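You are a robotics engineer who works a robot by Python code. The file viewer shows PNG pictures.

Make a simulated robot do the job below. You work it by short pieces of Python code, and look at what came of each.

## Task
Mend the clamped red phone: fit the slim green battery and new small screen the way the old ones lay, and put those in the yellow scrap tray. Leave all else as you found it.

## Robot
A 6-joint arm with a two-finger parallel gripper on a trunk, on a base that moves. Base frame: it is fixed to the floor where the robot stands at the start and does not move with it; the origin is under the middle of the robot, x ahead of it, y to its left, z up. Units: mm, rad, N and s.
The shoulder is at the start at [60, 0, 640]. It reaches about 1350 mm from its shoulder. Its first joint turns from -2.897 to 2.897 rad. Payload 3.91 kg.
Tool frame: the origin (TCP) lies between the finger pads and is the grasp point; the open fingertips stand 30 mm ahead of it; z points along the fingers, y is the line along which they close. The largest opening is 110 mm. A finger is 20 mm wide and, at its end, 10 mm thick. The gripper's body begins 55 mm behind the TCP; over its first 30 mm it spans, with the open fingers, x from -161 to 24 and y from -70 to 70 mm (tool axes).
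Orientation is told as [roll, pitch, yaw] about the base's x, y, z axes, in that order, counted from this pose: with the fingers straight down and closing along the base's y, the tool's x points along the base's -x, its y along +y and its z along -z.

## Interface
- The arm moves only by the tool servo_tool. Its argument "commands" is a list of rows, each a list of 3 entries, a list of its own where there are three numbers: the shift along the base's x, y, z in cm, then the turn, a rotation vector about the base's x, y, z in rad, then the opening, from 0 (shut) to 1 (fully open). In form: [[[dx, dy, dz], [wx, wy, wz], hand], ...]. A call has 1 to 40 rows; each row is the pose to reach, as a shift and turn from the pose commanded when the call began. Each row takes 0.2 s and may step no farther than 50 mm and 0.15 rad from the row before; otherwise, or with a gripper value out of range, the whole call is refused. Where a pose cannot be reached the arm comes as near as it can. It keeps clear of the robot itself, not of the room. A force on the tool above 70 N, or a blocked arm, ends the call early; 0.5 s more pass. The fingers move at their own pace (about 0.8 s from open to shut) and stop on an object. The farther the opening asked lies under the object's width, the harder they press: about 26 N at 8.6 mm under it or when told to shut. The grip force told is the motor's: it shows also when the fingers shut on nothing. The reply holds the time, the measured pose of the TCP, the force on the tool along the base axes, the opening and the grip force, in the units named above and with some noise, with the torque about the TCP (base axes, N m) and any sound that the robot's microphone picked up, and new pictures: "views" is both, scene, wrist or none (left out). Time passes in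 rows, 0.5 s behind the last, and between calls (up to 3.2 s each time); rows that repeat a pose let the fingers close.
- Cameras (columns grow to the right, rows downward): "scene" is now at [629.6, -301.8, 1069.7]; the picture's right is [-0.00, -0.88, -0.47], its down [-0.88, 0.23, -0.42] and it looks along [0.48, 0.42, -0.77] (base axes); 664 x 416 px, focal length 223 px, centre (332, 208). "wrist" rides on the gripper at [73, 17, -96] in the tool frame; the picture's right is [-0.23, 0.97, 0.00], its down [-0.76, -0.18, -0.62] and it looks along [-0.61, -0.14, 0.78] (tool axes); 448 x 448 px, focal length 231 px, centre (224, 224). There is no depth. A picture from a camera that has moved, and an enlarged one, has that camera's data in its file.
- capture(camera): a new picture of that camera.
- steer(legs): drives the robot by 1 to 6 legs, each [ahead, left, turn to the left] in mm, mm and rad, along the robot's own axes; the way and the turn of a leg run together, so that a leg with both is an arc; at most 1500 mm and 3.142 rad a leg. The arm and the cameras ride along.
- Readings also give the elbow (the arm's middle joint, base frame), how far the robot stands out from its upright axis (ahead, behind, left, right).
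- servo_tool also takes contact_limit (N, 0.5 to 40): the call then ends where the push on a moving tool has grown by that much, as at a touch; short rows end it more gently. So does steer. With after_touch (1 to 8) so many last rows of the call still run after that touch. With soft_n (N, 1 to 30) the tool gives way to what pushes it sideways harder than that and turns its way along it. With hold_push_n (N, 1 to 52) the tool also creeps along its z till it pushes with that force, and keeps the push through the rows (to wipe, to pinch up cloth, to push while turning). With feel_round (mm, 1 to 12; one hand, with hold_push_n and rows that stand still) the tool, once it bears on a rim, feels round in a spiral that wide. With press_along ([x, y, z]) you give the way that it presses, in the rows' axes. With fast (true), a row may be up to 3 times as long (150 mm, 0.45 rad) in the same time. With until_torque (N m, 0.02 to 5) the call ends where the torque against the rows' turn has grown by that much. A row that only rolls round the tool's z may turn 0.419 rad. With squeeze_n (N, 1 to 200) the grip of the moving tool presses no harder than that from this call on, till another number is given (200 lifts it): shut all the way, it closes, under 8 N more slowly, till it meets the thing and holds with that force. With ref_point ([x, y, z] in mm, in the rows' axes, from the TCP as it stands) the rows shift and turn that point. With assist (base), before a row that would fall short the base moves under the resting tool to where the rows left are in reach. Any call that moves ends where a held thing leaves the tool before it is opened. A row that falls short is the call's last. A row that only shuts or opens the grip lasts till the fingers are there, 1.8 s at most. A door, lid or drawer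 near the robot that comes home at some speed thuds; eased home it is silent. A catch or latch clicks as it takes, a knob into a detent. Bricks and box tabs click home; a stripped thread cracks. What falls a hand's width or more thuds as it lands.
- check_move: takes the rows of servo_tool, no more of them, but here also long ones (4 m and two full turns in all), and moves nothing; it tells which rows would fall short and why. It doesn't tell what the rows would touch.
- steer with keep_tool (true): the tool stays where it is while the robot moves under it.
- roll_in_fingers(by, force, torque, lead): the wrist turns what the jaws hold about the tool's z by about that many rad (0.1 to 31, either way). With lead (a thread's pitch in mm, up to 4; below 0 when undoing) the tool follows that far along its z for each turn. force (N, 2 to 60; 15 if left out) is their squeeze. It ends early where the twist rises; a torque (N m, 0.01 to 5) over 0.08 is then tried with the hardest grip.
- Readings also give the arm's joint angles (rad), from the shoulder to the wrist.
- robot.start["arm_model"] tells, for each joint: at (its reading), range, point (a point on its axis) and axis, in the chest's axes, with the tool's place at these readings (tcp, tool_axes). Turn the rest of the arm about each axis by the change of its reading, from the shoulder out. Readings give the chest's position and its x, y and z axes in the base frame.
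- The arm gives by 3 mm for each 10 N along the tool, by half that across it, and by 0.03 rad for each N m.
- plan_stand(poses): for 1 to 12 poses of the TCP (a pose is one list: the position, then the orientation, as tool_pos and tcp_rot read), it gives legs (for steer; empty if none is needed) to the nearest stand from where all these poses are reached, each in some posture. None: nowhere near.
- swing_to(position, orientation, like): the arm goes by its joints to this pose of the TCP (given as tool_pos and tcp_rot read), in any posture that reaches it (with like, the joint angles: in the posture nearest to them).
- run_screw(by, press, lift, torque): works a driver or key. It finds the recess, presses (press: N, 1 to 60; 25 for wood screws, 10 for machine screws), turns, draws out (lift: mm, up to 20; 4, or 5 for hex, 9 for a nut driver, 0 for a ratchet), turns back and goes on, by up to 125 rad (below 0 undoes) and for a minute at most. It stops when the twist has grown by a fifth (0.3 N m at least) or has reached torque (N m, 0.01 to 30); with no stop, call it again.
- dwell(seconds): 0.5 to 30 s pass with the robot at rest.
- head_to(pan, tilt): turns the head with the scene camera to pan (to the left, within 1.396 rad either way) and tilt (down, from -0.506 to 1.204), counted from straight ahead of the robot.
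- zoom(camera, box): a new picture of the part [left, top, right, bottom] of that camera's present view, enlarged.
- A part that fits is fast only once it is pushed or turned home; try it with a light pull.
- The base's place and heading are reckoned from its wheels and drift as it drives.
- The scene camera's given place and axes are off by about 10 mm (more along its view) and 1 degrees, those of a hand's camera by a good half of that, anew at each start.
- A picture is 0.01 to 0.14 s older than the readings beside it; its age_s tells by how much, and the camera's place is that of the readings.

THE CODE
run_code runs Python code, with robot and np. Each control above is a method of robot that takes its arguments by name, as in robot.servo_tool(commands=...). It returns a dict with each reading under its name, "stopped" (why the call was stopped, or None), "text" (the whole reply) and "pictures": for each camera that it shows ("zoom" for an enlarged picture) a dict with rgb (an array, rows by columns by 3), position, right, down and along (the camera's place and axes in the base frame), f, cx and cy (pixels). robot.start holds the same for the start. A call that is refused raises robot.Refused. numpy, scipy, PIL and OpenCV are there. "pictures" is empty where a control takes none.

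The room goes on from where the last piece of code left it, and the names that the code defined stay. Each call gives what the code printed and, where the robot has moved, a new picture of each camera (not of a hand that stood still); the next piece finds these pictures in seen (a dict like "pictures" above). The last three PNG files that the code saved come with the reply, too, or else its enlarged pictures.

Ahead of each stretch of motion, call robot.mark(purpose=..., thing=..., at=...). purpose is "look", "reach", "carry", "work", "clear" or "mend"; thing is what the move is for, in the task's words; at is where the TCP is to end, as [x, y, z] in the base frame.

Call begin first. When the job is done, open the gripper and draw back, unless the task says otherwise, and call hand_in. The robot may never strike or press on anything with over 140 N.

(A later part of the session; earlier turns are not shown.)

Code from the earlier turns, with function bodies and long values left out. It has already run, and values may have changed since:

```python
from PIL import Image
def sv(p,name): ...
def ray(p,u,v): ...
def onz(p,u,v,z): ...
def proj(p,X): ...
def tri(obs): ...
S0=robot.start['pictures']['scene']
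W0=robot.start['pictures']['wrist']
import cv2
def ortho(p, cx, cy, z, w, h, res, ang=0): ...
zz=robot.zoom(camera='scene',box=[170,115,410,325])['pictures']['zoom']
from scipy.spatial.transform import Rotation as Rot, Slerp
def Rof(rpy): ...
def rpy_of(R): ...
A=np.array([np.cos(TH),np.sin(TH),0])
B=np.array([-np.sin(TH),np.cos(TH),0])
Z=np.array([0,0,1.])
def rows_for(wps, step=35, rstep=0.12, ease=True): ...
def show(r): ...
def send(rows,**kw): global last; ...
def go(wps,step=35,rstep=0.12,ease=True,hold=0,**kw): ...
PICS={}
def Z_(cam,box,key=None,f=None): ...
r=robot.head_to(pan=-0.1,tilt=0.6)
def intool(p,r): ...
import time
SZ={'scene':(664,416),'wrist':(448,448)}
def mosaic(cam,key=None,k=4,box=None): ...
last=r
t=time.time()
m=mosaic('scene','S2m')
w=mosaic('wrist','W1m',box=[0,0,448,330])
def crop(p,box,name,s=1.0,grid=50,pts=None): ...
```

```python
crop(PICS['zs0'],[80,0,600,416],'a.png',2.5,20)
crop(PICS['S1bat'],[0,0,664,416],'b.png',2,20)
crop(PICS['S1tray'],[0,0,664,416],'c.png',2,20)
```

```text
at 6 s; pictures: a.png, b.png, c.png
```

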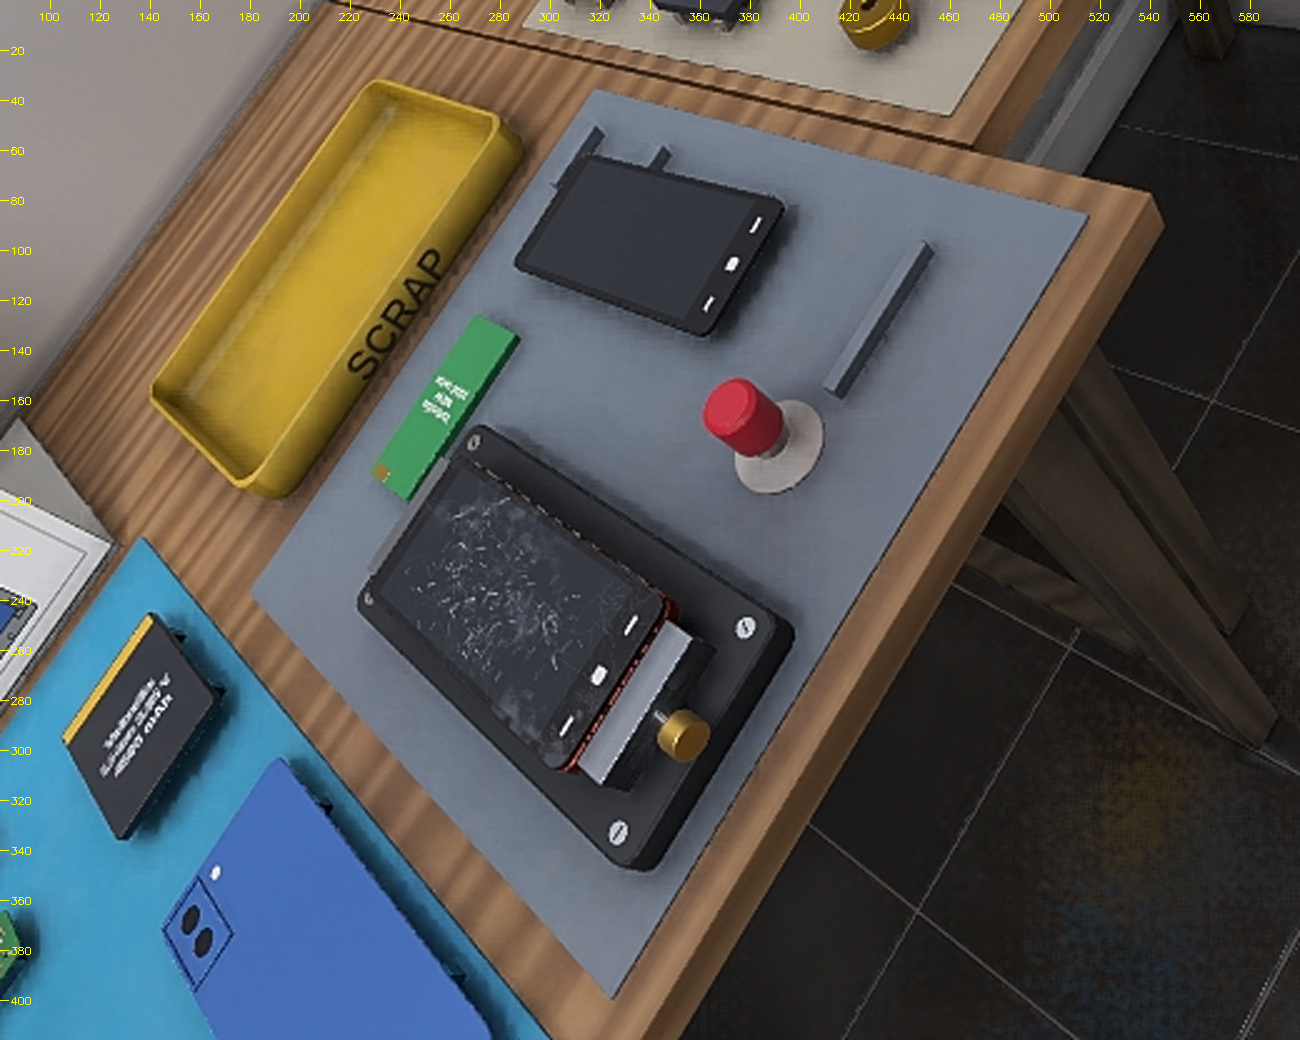

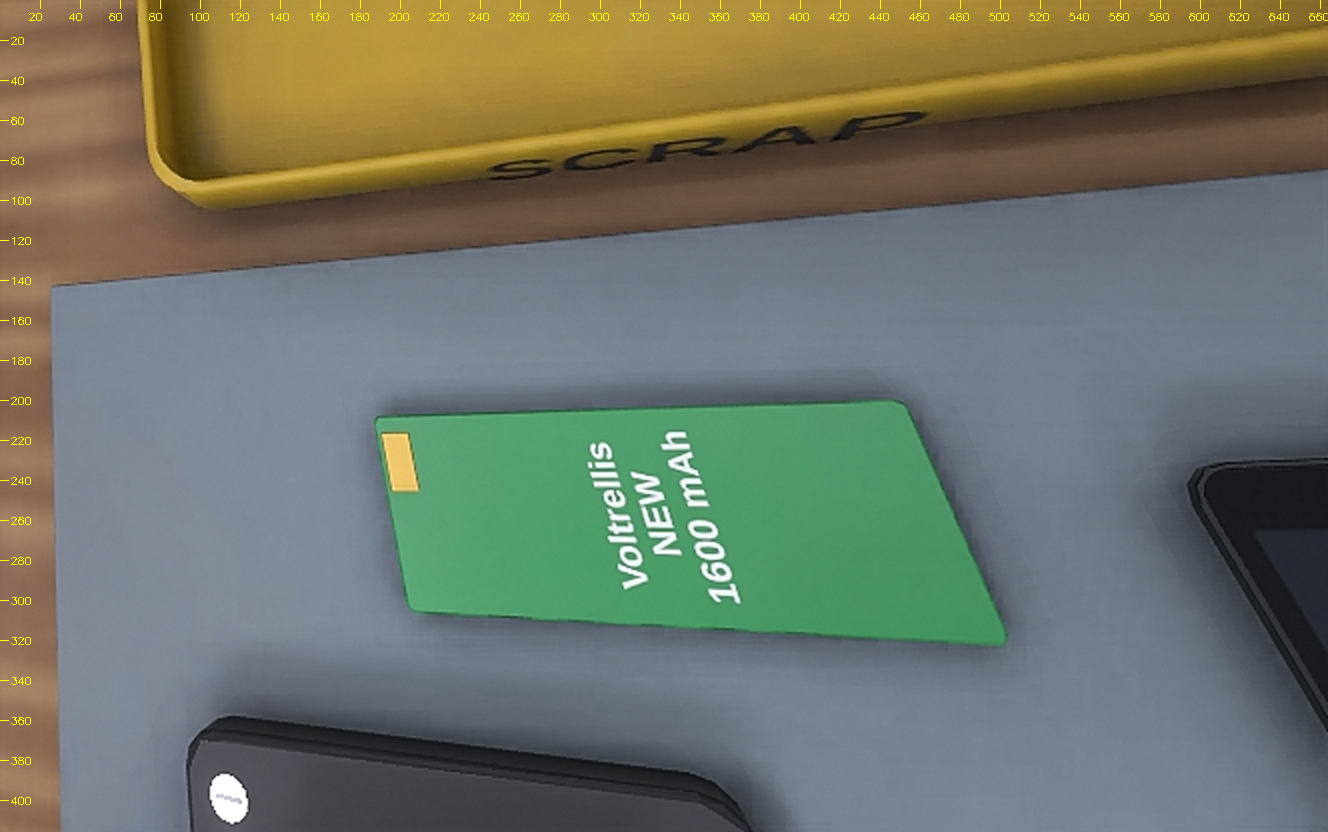

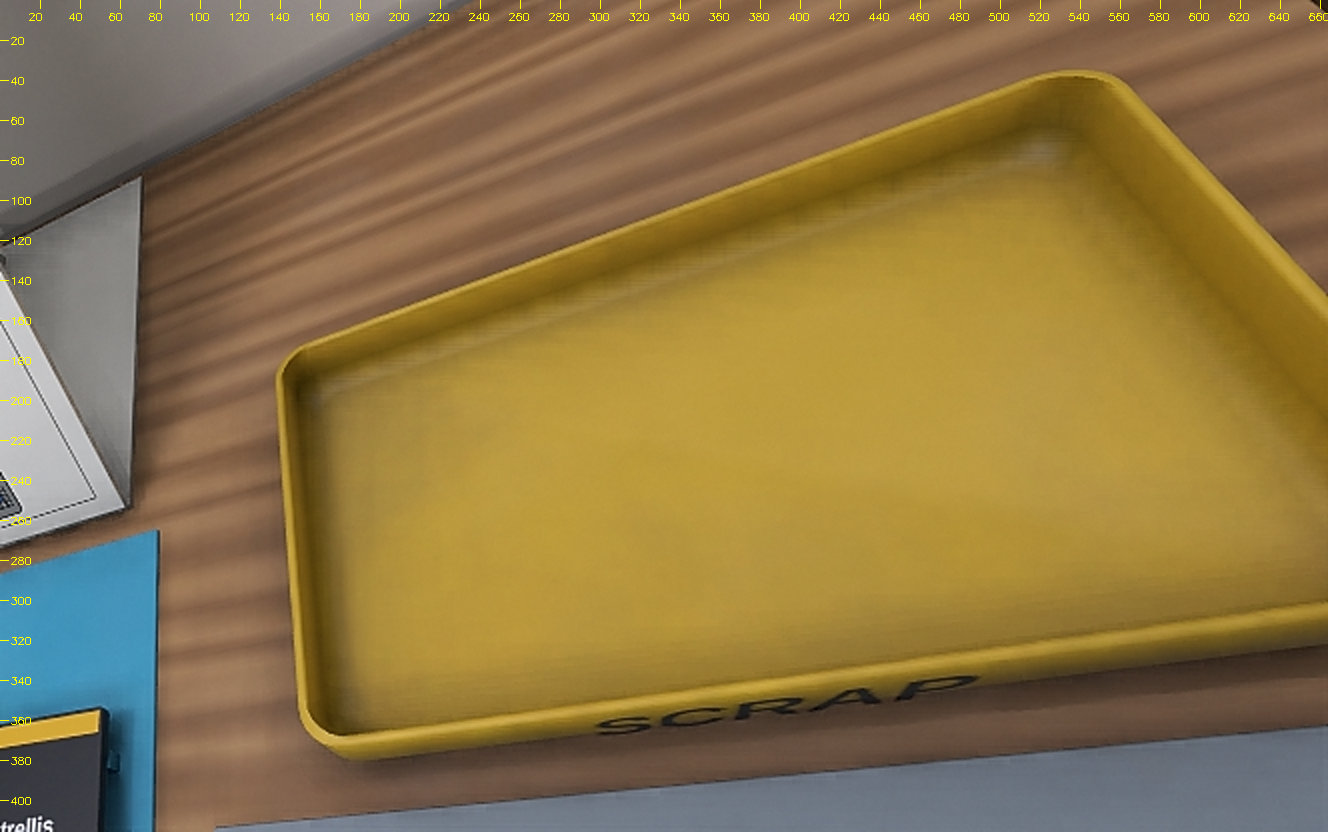

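```python
from scipy.optimize import least_squares
def blob(key,u,v,rad=14,thr=None):
    im=np.asarray(PICS[key]['rgb']).astype(float).min(2)
    l,t=int(u-rad),int(v-rad); a=im[t:t+2*rad,l:l+2*rad]
    th=(a.max()+np.percentile(a,15))/2 if thr is None else thr
    n,lab=cv2.connectedComponents((a>th).astype('uint8'))
    yy,xx=np.mgrid[:2*rad,:2*rad]
    best=max(range(1,n),key=lambda i:(lab==i).sum()/(1+0.05*((xx[lab==i].mean()-rad)**2+(yy[lab==i].mean()-rad)**2)))
    mk=lab==best
    return (l+xx[mk].mean()+0.5,t+yy[mk].mean()+0.5)
for k in PICS: PICS[k]['cam']='wrist' if k.startswith('W') else 'scene'
OBS=[]
def ob(name,key,u,v,s=1.0): OBS.append((name,key,float(u),float(v),s))
def zs(u,v): return 80+u/2.5,v/2.5
for n,wuv,suv,zuv in [('oh',(1161,360),(861,843),(598,675)),('odR',(1074,380),(958,841),(631,625)),('odL',(1250,340),(762,846),(566,726)),
    ('nh',(647,750),(1644,403),(732,264)),('ndR',(590,765),(1743,399),(755,225)),('ndL',(704,737),(1545,408),(708,303))]:
    ob(n,'W1m',*blob('W1m',*wuv,22),0.7); ob(n,'S2m',*blob('S2m',*suv,26),0.7); ob(n,'zs0',*blob('zs0',*zs(*zuv),7),0.4)
ob('sFR','W1m',964,251.5);ob('sFR','S2m',1085.5,893.5);ob('sFR','zs0',*zs(745.5,628),0.5)
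ob('sFL','W1m',1319,161.5);ob('sFL','zs0',*zs(618.5,833),0.5)
ob('sBR','W1m',1047.5,873.5);ob('sBR','zs0',*zs(474,442.5),0.5)
ob('sBL','W1m',1279,834);ob('sBL','S1bat',114.5,399,0.5);ob('sBL','zs0',*zs(369,599),1)
ob('mC','W1m',210,330,1.5);ob('mC','S2m',1770,902,2);ob('mC','zs0',*zs(1088,216),0.7)
ob('mA','W1m',1366,997,1.5);ob('mA','S1bat',25.5,143,0.7);ob('mA','zs0',*zs(249,592),0.7)
ob('mB','W1m',656,1102,1.5);ob('mB','zs0',*zs(595,89),0.7)
ob('mD','S2m',625,945,3);ob('mD','zs0',*zs(612,997),0.7)
ob('beige','W1m',308,657,1.5);ob('beige','S2m',1968,618,1.5);ob('beige','zs0',*zs(949,116),0.7)
ob('gold','W1m',1153,962.5);ob('gold','S1bat',200,231,0.5);ob('gold','zs0',*zs(381,473),0.5)
ob('cupt','W1m',750,524,2);ob('cupt','S2m',1351,768,2);ob('cupt','zs0',*zs(729,405),1)
ob('cupb','W1m',763,484,2);ob('cupb','S2m',1337,697,2);ob('cupb','zs0',*zs(779,446),1)
ob('blue','S1tray',79.5,265,0.7);ob('blue','zs0',*zs(143,537),0.7)
CAL={'scene':np.zeros(7),'wrist':np.zeros(7)}
VIEWE={}
def fix(p,c=None,e=None):
    c=CAL[p['cam']] if c is None else c
    M=np.stack([p['right'],p['down'],p['along']],1)
    U,_,Vt=np.linalg.svd(M);M=U@Vt
    q=dict(p); pos=p['position']+M@c[:3]; M=M@Rot.from_rotvec(c[3:6]).as_matrix()
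    if e is not None: pos=pos+e[:3]; M=Rot.from_rotvec(e[3:]).as_matrix()@M
    q['position']=pos;q['right'],q['down'],q['along']=M.T;q['f']=p['f']*(1+c[6]);return q
def F(key): return fix(PICS[key],None,VIEWE.get(key))
def T(X): X=np.asarray(X,float); return np.stack([X@A,X@B,X[...,2]],-1)
def Wd(a,b,z): return a*A+b*B+z*Z
PTS={}
EXTRA=[]
def bundle(verbose=True):
    names=sorted({o[0] for o in OBS}); keys=sorted({o[1] for o in OBS})
    x0=[CAL['scene'],CAL['wrist']]+[VIEWE.get(k,np.zeros(6)) for k in keys]
    for n in names:
        x0.append(PTS[n] if n in PTS else tri([(F(o[1]),o[2],o[3]) for o in OBS if o[0]==n])[0])
    x0=np.concatenate(x0)
    def unpack(x):
        c={'scene':x[:7],'wrist':x[7:14]}; e={k:x[14+6*i:20+6*i] for i,k in enumerate(keys)}
        o=14+6*len(keys); return c,e,{n:x[o+3*i:o+3+3*i] for i,n in enumerate(names)}
    def res(x):
        c,e,P=unpack(x); cams={k:fix(PICS[k],c[PICS[k]['cam']],e[k]) for k in keys}
        r=[(proj(cams[k],P[n])-(u,v))/s for n,k,u,v,s in OBS]
        r.append(c['scene']/[7,7,10,.012,.012,.012,.004]); r.append(c['wrist']/[4,4,6,.007,.007,.007,.004])
        for k in keys: r.append(e[k]/[.3,.3,.3,.0012,.0012,.0012])
        for f in EXTRA: r.append(np.atleast_1d(f(P,c,cams)))
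        return np.concatenate(r)
    s=least_squares(res,x0,loss='soft_l1',f_scale=2,x_scale='jac')
    c,e,P=unpack(s.x); CAL.update(c);VIEWE.update(e);PTS.update(P)
    cov=np.linalg.pinv(s.jac.T@s.jac); sd=np.sqrt(np.diag(cov))
    if verbose:
        np.set_printoptions(suppress=True,precision=3,linewidth=160)
        print('cal',c,'\nsd',sd[:14],'cost',s.cost)
        rr=res(s.x)
        for i,o in enumerate(OBS):
            if np.abs(rr[2*i:2*i+2]).max()>2.5: print('  big',o,rr[2*i:2*i+2])
        o=14+6*len(keys)
        for i,n in enumerate(names): print(n,np.round(T(P[n]),1),np.round(sd[o+3*i:o+3+3*i],1))
bundle()
```

```text
cal {'scene': array([ 3.085, -5.992, -5.1  , -0.008,  0.008,  0.015,  0.   ]), 'wrist': array([ 3.817,  3.563,  6.179, -0.002,  0.006,  0.004,  0.001])} 
sd [2.773 2.08  1.748 0.004 0.003 0.003 0.003 2.869 1.351 1.963 0.004 0.004 0.003 0.004] cost 11.024547545527941
beige [ 374.9 -867.6  802.4] [3.4 1.7 2.7]
blue [ 684.5 -562.7  800.8] [2.9 3.3 4.4]
cupb [ 362.4 -735.8  801.4] [2.7 1.4 2.8]
cupt [ 362.1 -735.5  832.6] [2.7 1.4 2.6]
gold [ 536.8 -654.7  807.3] [3.  0.9 3.6]
mA [ 577.8 -580.5  801.9] [2.7 1.6 3.7]
mB [ 570.6 -849.3  802.3] [5.3 2.1 4. ]
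mC [ 303.8 -842.5  802.4] [3.  1.9 2.7]
mD [ 310.4 -574.6  802.8] [1.8 1.6 2.7]
ndL [ 417.4 -769.8  812.8] [3.  1.3 2.6]
ndR [ 418.3 -803.5  813. ] [3.2 1.3 2.6]
nh [ 417.9 -786.7  812.9] [3.1 1.3 2.6]
odL [ 351.6 -630.7  831.9] [2.1 1.3 2.5]
odR [ 350.8 -664.7  831.9] [2.3 1.4 2.5]
oh [ 351.2 -647.7  831.9] [2.2 1.3 2.5]
sBL [ 486.1 -616.9  815.2] [2.5 0.7 3.5]
sBR [ 484.2 -685.   815.4] [2.9 1.5 3.2]
sFL [ 328.2 -613.1  815.4] [2.  1.4 2.6]
sFR [ 326.5 -681.   815.5] [2.3 1.5 2.5]
at 6 s; pictures: none, as the robot has not moved
```

```python
TH=np.radians(52.3)
A=np.array([np.cos(TH),np.sin(TH),0]);B=np.array([-np.sin(TH),np.cos(TH),0]);RT=Rof([0,0,TH])
def top(p,a0,a1,b0,b1,z,res=0.15,name=None,gain=1.0,gamma=1.0,tick=10,pts=None):
    # up = +a, left = +b
    n,m=int((a1-a0)/res),int((b1-b0)/res)
    jj,ii=np.meshgrid(np.arange(m)+.5,np.arange(n)+.5)
    X=(a1-ii*res)[...,None]*A+(b1-jj*res)[...,None]*B+z*Z
    uv=proj(p,X).astype('float32')
    im=cv2.remap(np.asarray(p['rgb']).astype('uint8'),uv[...,0]-0.5,uv[...,1]-0.5,cv2.INTER_CUBIC)
    im=(np.clip(gain*(im/255.)**gamma,0,1)*255).astype('uint8')
    if tick:
        for a in np.arange(np.ceil(a0/tick)*tick,a1,tick):
            y=int((a1-a)/res); cv2.line(im,(0,y),(8,y),(255,255,0),1); cv2.putText(im,'%d'%a,(10,y+4),0,0.35,(255,255,0),1)
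        for b in np.arange(np.ceil(b0/tick)*tick,b1,tick):
            x=int((b1-b)/res); cv2.line(im,(x,0),(x,8),(255,255,0),1); cv2.putText(im,'%d'%b,(x-14,20),0,0.35,(255,255,0),1)
    if pts is not None:
        for a,b in pts: cv2.drawMarker(im,(int((b1-b)/res),int((a1-a)/res)),(0,255,0),cv2.MARKER_CROSS,11,1)
    if name: Image.fromarray(im).save(name)
    return im
for n in PTS: print(n,np.round(T(PTS[n]),1))
ims=[top(F(k),330,520,-690,-590,831.9,0.2,gamma=0.6) for k in('W1m','S2m','zs0')]
Image.fromarray(np.hstack(ims)).save('a.png')
ims=[top(F(k),410,590,-830,-730,812.9,0.2,gamma=0.6) for k in('W1m','S2m','zs0')]
Image.fromarray(np.hstack(ims)).save('b.png')
ims=[top(F(k),510,590,-740,-620,807.3,0.2,gamma=0.8) for k in('W1m','S1bat')]
Image.fromarray(np.hstack(ims)).save('c.png')
```

```text
beige [ 396.  -858.2  802.4]
blue [ 698.  -545.8  800.8]
cupb [ 380.2 -726.7  801.4]
cupt [ 380.  -726.5  832.6]
gold [ 552.7 -641.4  807.3]
mA [ 591.8 -566.2  801.9]
mB [ 591.2 -835.1  802.3]
mC [ 324.3 -834.8  802.4]
mD [ 324.4 -566.8  802.8]
ndL [ 436.1 -759.4  812.8]
ndR [ 437.8 -793.1  813. ]
nh [ 437.  -776.2  812.9]
odL [ 366.9 -621.9  831.9]
odR [ 366.9 -655.9  831.9]
oh [ 366.9 -638.9  831.9]
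sBL [ 501.  -604.8  815.2]
sBR [ 500.8 -673.   815.4]
sFL [ 343.  -604.9  815.4]
sFR [ 343.  -672.8  815.5]
at 6 s; pictures: a.png, b.png, c.png
```

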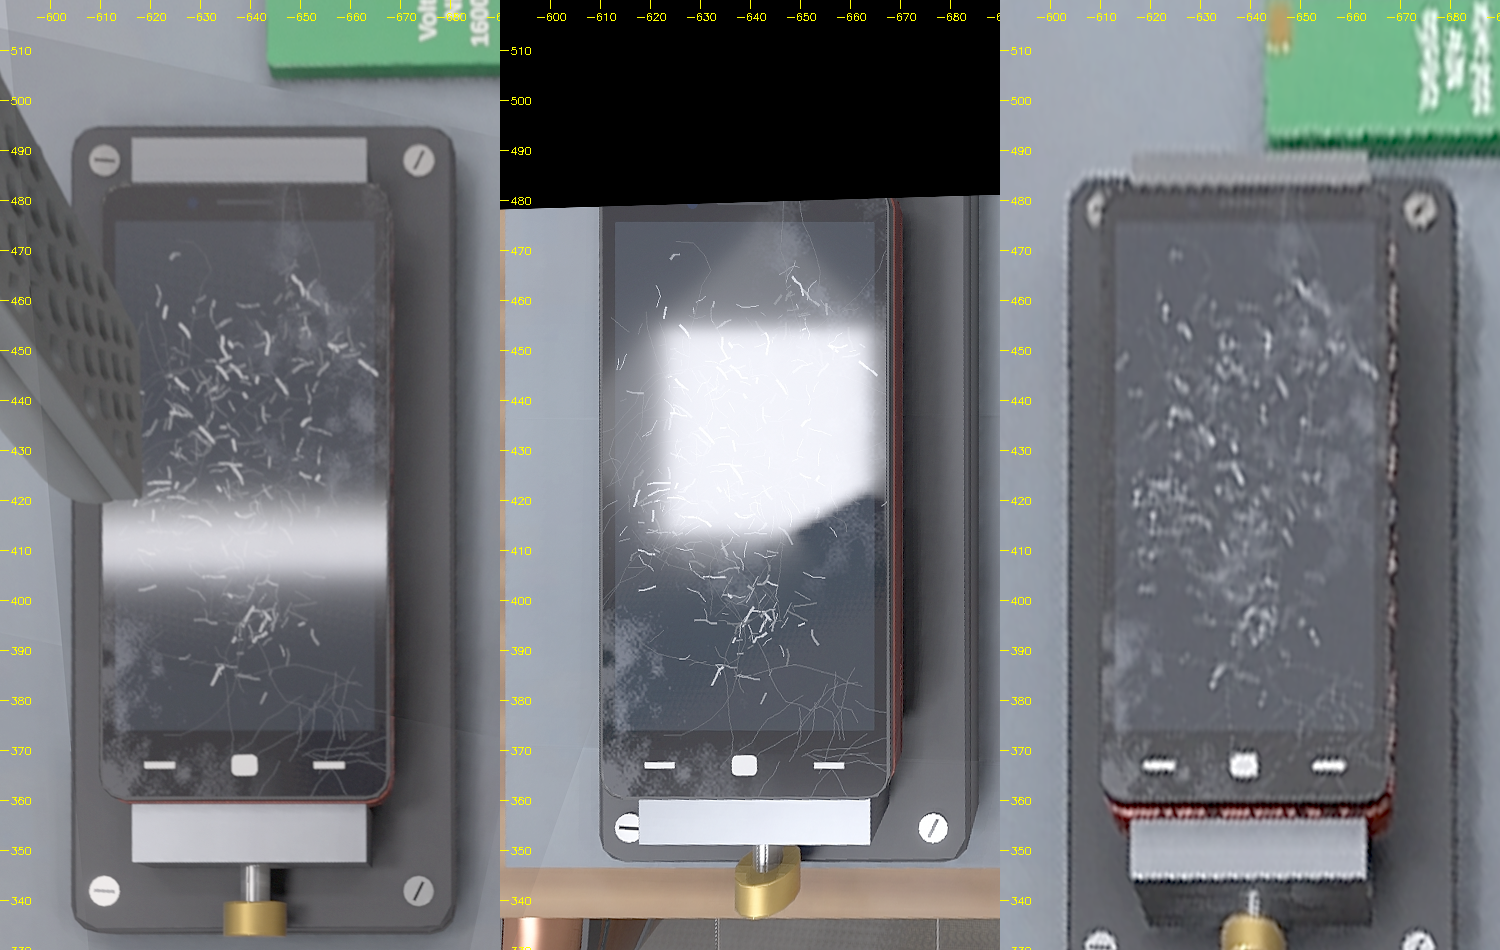

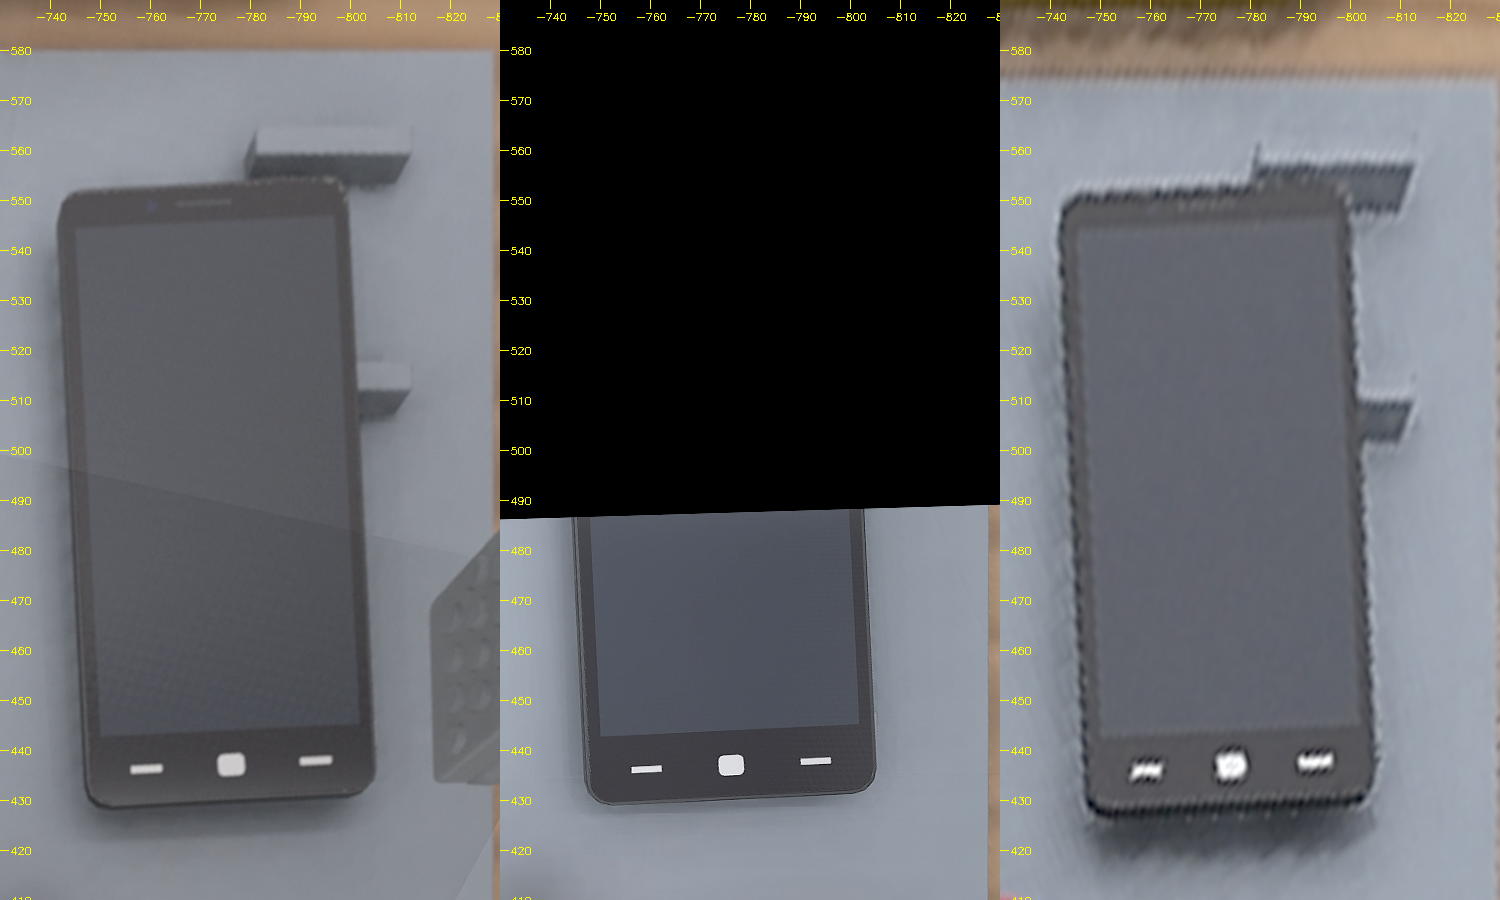

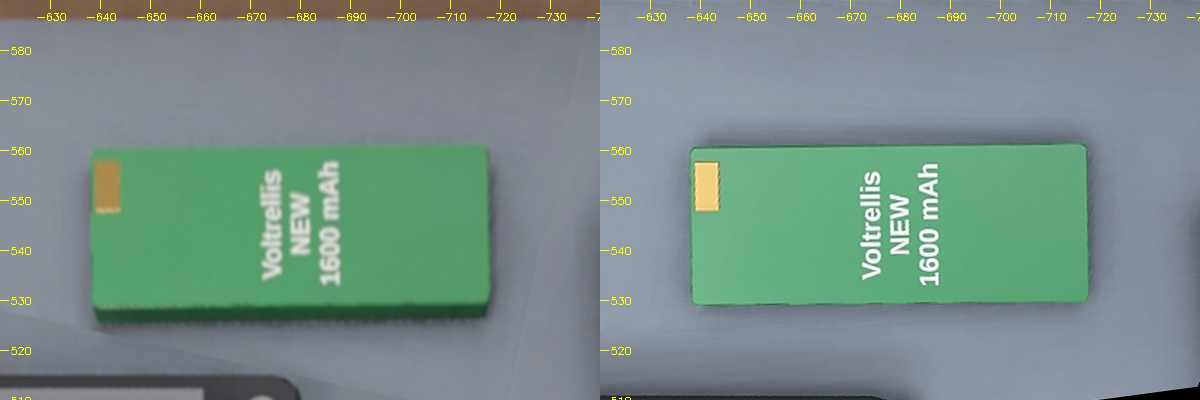

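```python
p=Z_('scene',[200,160,310,229],'S2e1'); PICS['S2e1']['cam']='scene'; VIEWE['S2e1']=VIEWE['S2m']
p=Z_('scene',[180,0,290,69],'S2e2'); PICS['S2e2']['cam']='scene'; VIEWE['S2e2']=VIEWE['S2m']
p=Z_('wrist',[235,70,309,144],'W1e1'); PICS['W1e1']['cam']='wrist'; VIEWE['W1e1']=VIEWE['W1m']
ims=[top(F(k),352,385,-678,-655,831.9,0.04,gamma=0.55,tick=2) for k in('S2e1','W1e1')]
Image.fromarray(np.hstack(ims)).save('a.png')
print(T(F('S2m')['position']),T(F('W1m')['position']),T(F('zs0')['position']))
crop(PICS['S2m'],[0,950,900,1664],'b.png',1.3,50)
crop(PICS['S2m'],[1700,900,2656,1664],'c.png',1.3,50)
```

```text
[ 452.934 -710.192  972.961] [ 325.683 -685.407 1037.692] [ 143.034 -688.751 1074.714]
at 6 s; pictures: a.png, b.png, c.png
```

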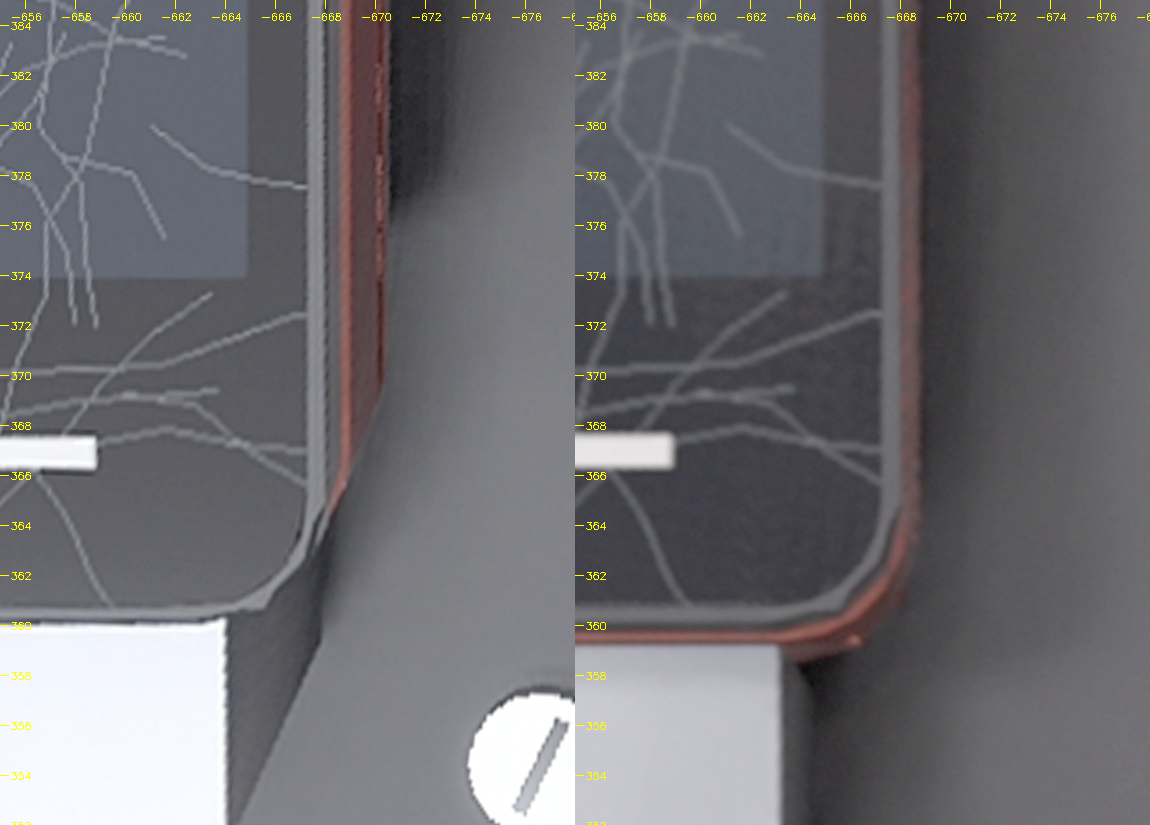

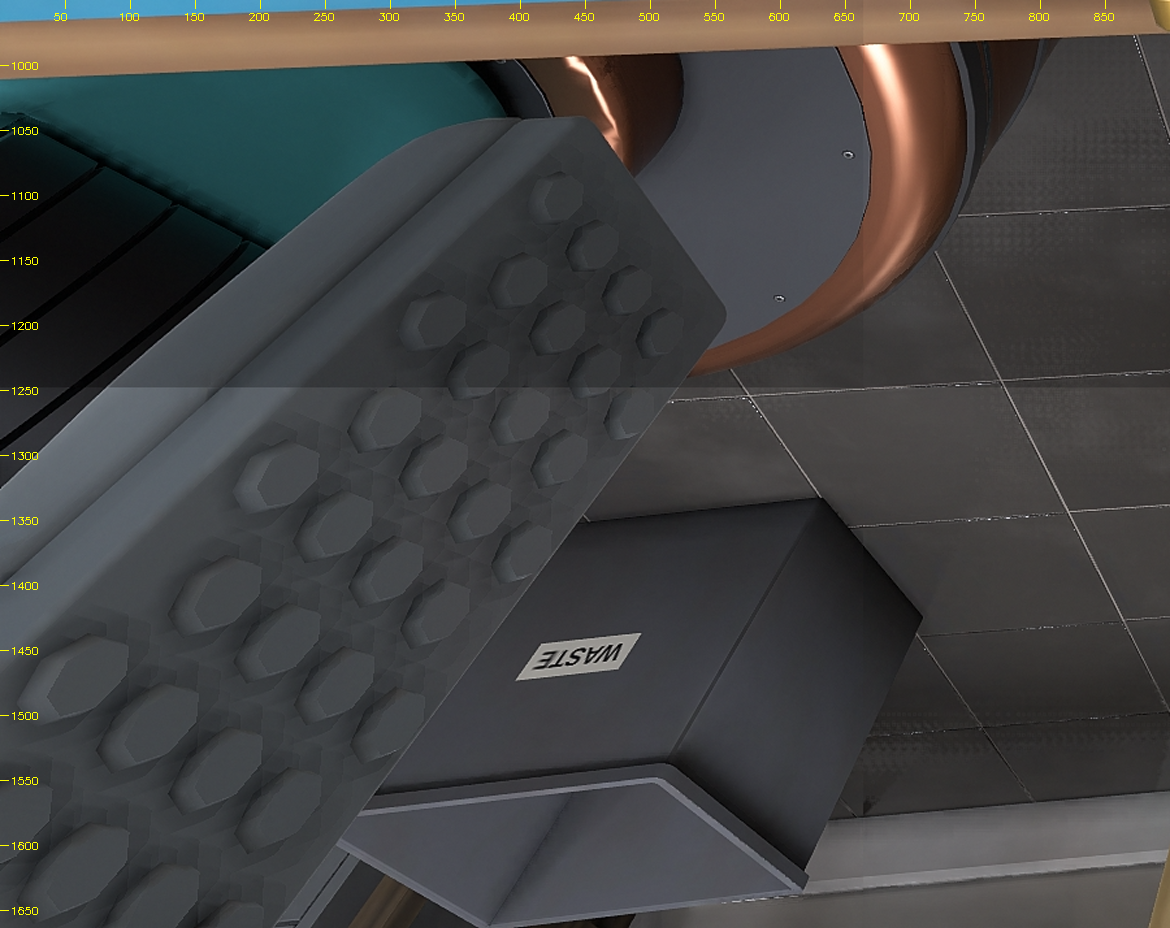

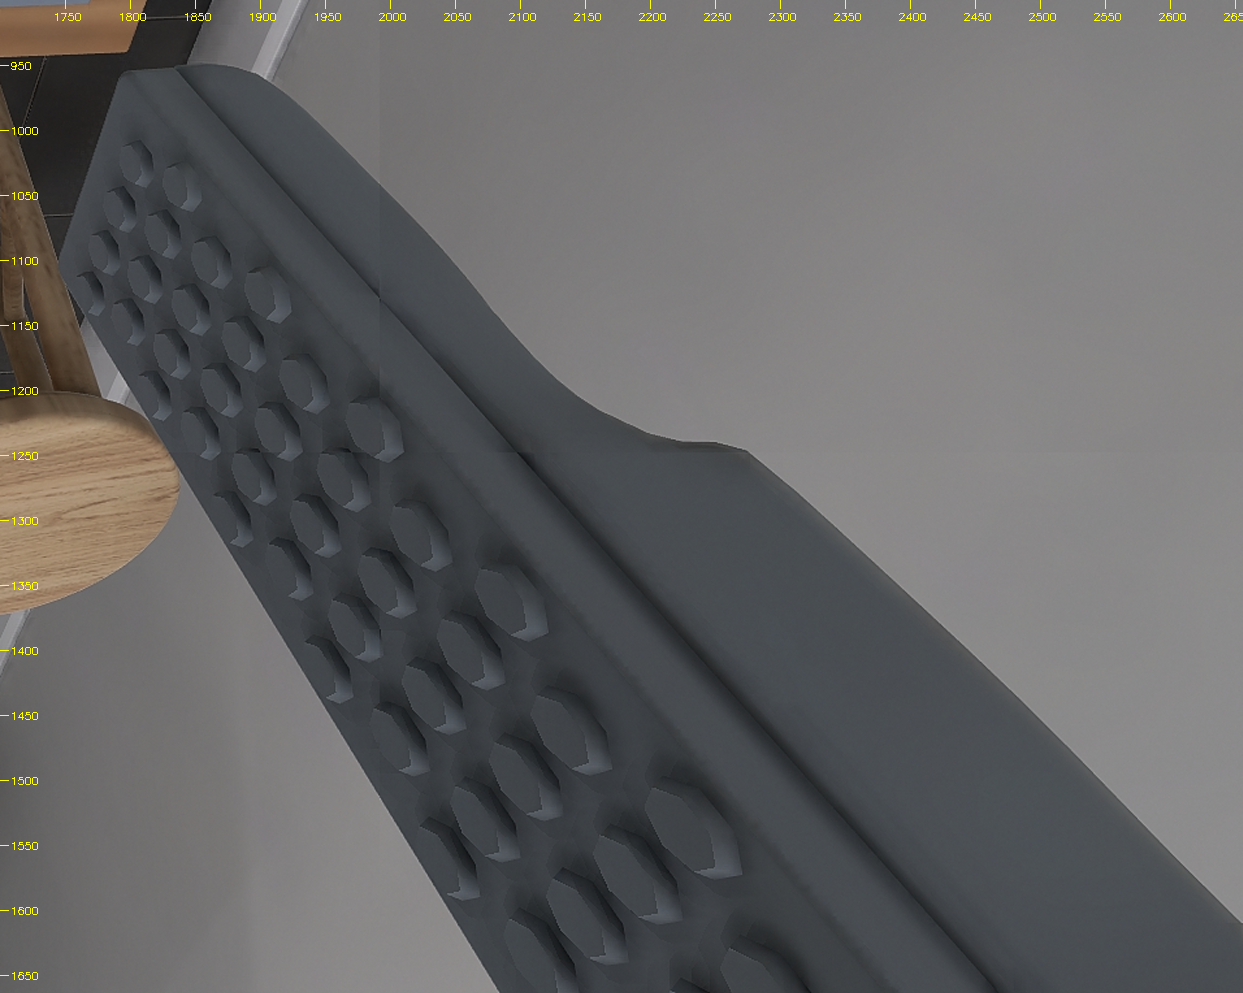

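```python
def cropg(key,box,s,gamma=0.7,gain=1.3,grid=20,pts=None):
    p=dict(PICS[key]); p['rgb']=(np.clip(gain*(np.asarray(p['rgb'])/255.)**gamma,0,1)*255).astype('uint8')
    crop(p,box,'t.png',s,grid,pts); return np.array(Image.open('t.png'))
Image.fromarray(np.hstack([cropg('W1m',[380,750,580,1050],3.5),cropg('W1m',[1230,570,1430,870],3.5)])).save('a.png')
Image.fromarray(np.hstack([cropg('S2m',[260,1020,580,1400],2.6),cropg('S2m',[1730,930,1980,1310],2.6)])).save('b.png')
ims=[top(F(k),590,760,-850,-560,832,0.4,gamma=0.8,tick=20) for k in('S1tray','zs0')]
Image.fromarray(np.hstack(ims)).save('c.png')
```

```text
at 6 s; pictures: t.png, b.png, c.png
```

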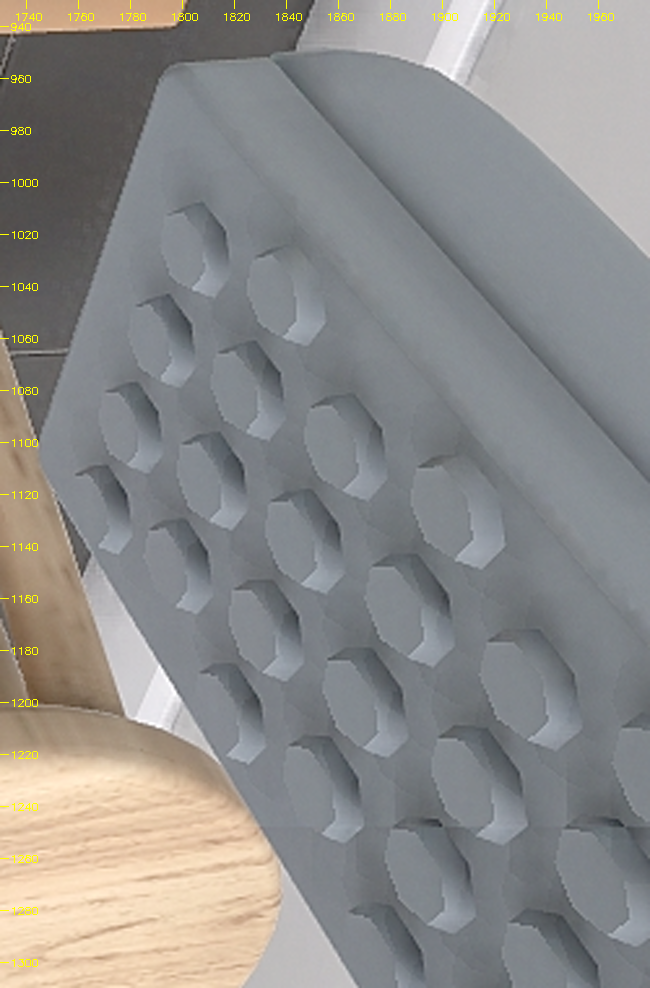

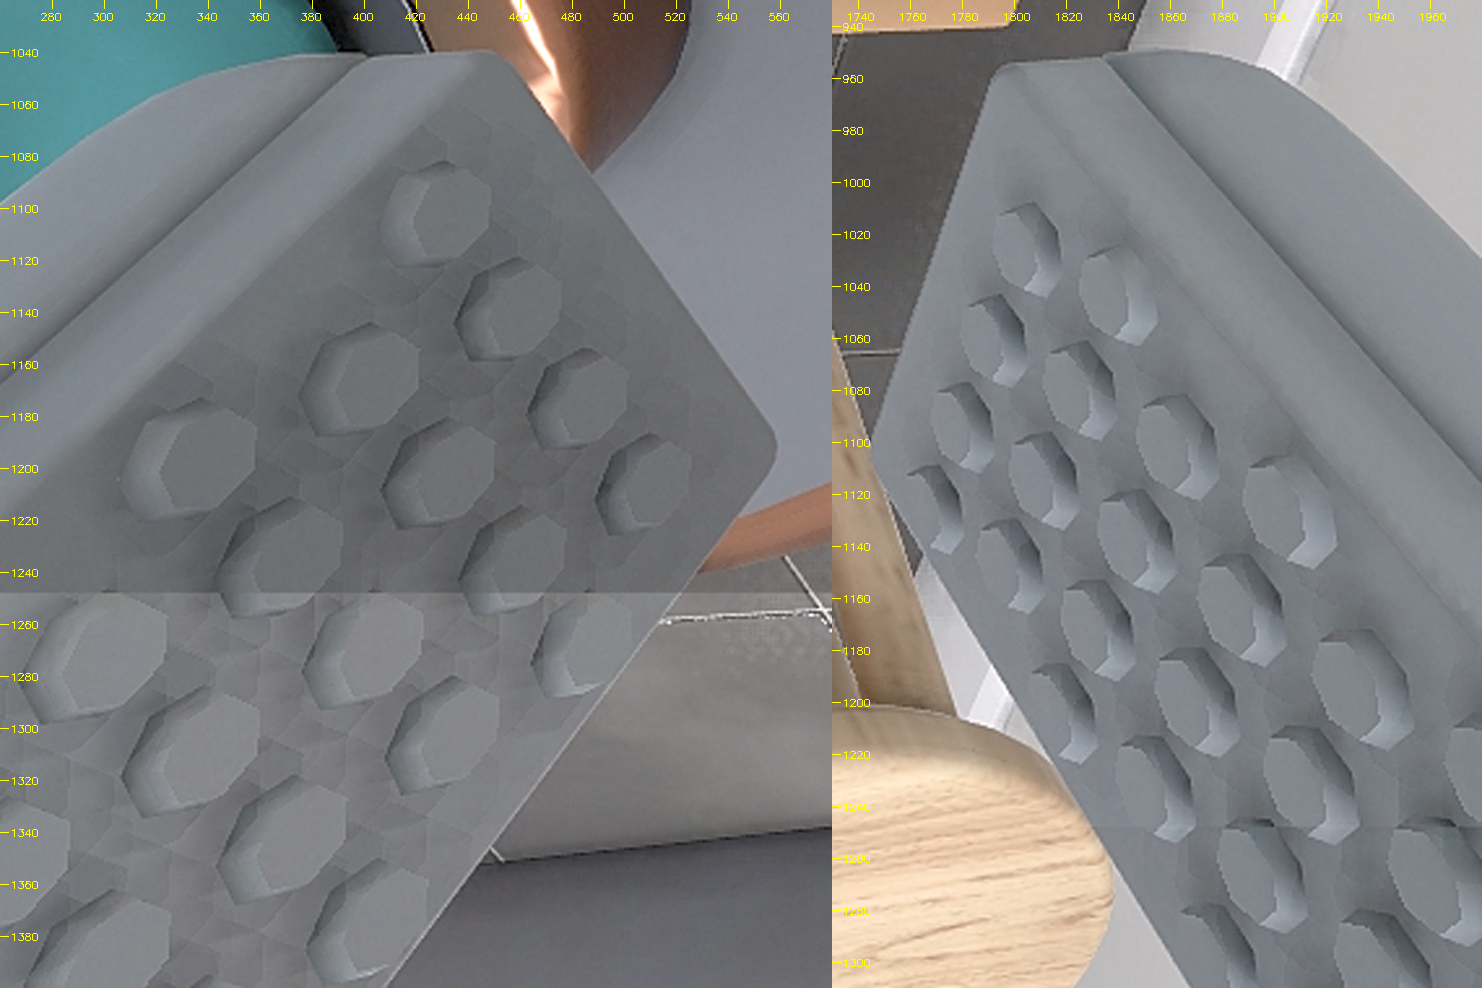

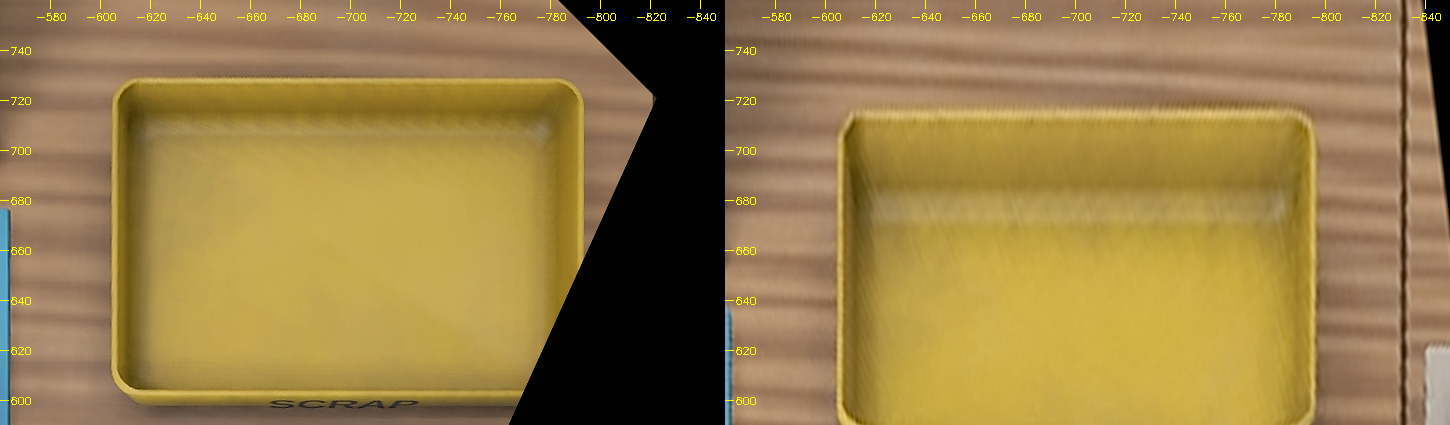

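```python
import io
def cropg(key,box,s,gamma=0.7,gain=1.3,grid=20,pts=None):
    p=dict(PICS[key]); l,t,rr,b=map(int,box)
    im=np.asarray(p['rgb'])[t:b,l:rr]; im=(np.clip(gain*(im/255.)**gamma,0,1)*255).astype('uint8')
    im=cv2.resize(im,None,fx=s,fy=s,interpolation=cv2.INTER_CUBIC)
    if grid:
        for x in range((l//grid+1)*grid,rr,grid):
            cv2.line(im,(int((x-l)*s),0),(int((x-l)*s),8),(255,255,0),1); cv2.putText(im,str(x),(int((x-l)*s)-12,20),0,0.35,(255,255,0),1)
        for y in range((t//grid+1)*grid,b,grid):
            cv2.line(im,(0,int((y-t)*s)),(8,int((y-t)*s)),(255,255,0),1); cv2.putText(im,str(y),(10,int((y-t)*s)+4),0,0.35,(255,255,0),1)
    if pts is not None:
        for u,v in pts: cv2.drawMarker(im,(int(round((u-l)*s-0.5)),int(round((v-t)*s-0.5))),(0,255,0),cv2.MARKER_CROSS,9,1)
    return im
Lr=[[(452,212),(516,307),(586,397),(652,482)],[(373,374),(448,468),(522,556),(590,640)],[(208,452),(290,552),(373,645),(452,730)],[(105,645),(205,742),(297,832),(380,912)]]
Rr=[[(1020,243),(985,335),(955,422),(927,503)],[(1105,290),(1070,383),(1035,473),(1002,560)],[(1167,441),(1127,534),(1090,624),(1055,706)],[(1277,503),(1230,600),(1187,695),(1147,782)]]
DOTS=[]
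for j in range(4):
    for k in range(4):
        DOTS.append(('S2m',1,k,j,260+Lr[j][k][0]/2.6,1020+Lr[j][k][1]/2.6))
        DOTS.append(('S2m',-1,3-k,j,1730+(Rr[j][k][0]-832)/2.6,930+Rr[j][k][1]/2.6))
tp,tr=PICS['S2m']['tool']; Rt=Rof(tr)
c=F('S2m')
for d in DOTS:
    o,dd=ray(c,d[4],d[5]); o=Rt.T@(o-tp); dd=Rt.T@dd
    print(d[1:4],np.round(o+dd*(d[1]*55.15-o[1])/dd[1],2))
print('cam in tool',o)
for s_,uv in [(1,(260+520/2.6,1020+80/2.6)),(1,(260+770/2.6,1020+424/2.6)),(-1,(1730+(992-832)/2.6,930+82/2.6)),(-1,(1730+(872-832)/2.6,930+440/2.6))]:
    o,dd=ray(c,*uv); o=Rt.T@(o-tp); dd=Rt.T@dd; print('tip',np.round(o+dd*(s_*55.5-o[1])/dd[1],2))
Image.fromarray(np.hstack([cropg('W1m',[400,750,580,1000],4,gamma=1,gain=2.2),cropg('W1m',[1240,570,1420,820],4,gamma=1,gain=2.5)])).save('a.png')
```

```text
(1, 0, 0) [-7.39 55.15 25.84]
(-1, 3, 0) [ -6.46 -55.15  25.29]
(1, 1, 0) [-3.42 55.15 25.66]
(-1, 2, 0) [ -2.18 -55.15  25.37]
(1, 2, 0) [ 0.83 55.15 25.69]
(-1, 1, 0) [  1.96 -55.15  25.31]
(1, 3, 0) [ 5.09 55.15 25.72]
(-1, 0, 0) [  6.03 -55.15  25.26]
(1, 0, 1) [-5.46 55.15 21.58]
(-1, 3, 1) [ -8.28 -55.15  21.27]
(1, 1, 1) [-1.32 55.15 21.52]
(-1, 2, 1) [ -4.28 -55.15  21.21]
(1, 2, 1) [ 2.91 55.15 21.54]
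(-1, 1, 1) [ -0.13 -55.15  21.2 ]
(1, 3, 1) [ 7.12 55.15 21.51]
(-1, 0, 1) [  4.08 -55.15  21.16]
(1, 0, 2) [-7.5  55.15 17.47]
(-1, 3, 2) [ -6.3  -55.15  16.99]
(1, 1, 2) [-3.41 55.15 17.32]
(-1, 2, 2) [ -2.19 -55.15  16.99]
(1, 2, 2) [ 0.81 55.15 17.29]
(-1, 1, 2) [  1.96 -55.15  16.93]
(1, 3, 2) [ 5.03 55.15 17.31]
(-1, 0, 2) [  6.02 -55.15  16.91]
(1, 0, 3) [-5.64 55.15 13.14]
(-1, 3, 3) [ -8.41 -55.15  12.84]
(1, 1, 3) [-1.31 55.15 13.17]
(-1, 2, 3) [ -4.28 -55.15  12.87]
(1, 2, 3) [ 2.99 55.15 13.18]
(-1, 1, 3) [ -0.09 -55.15  12.81]
(1, 3, 3) [ 7.13 55.15 13.21]
(-1, 0, 3) [  4.02 -55.15  12.76]
cam in tool [-60.594 -10.416 -27.985]
tip [-8.71 55.5  29.97]
tip [ 7.96 55.5  30.15]
tip [ -9.87 -55.5   29.39]
tip [  7.4  -55.5   29.38]
at 6 s; pictures: a.png
```

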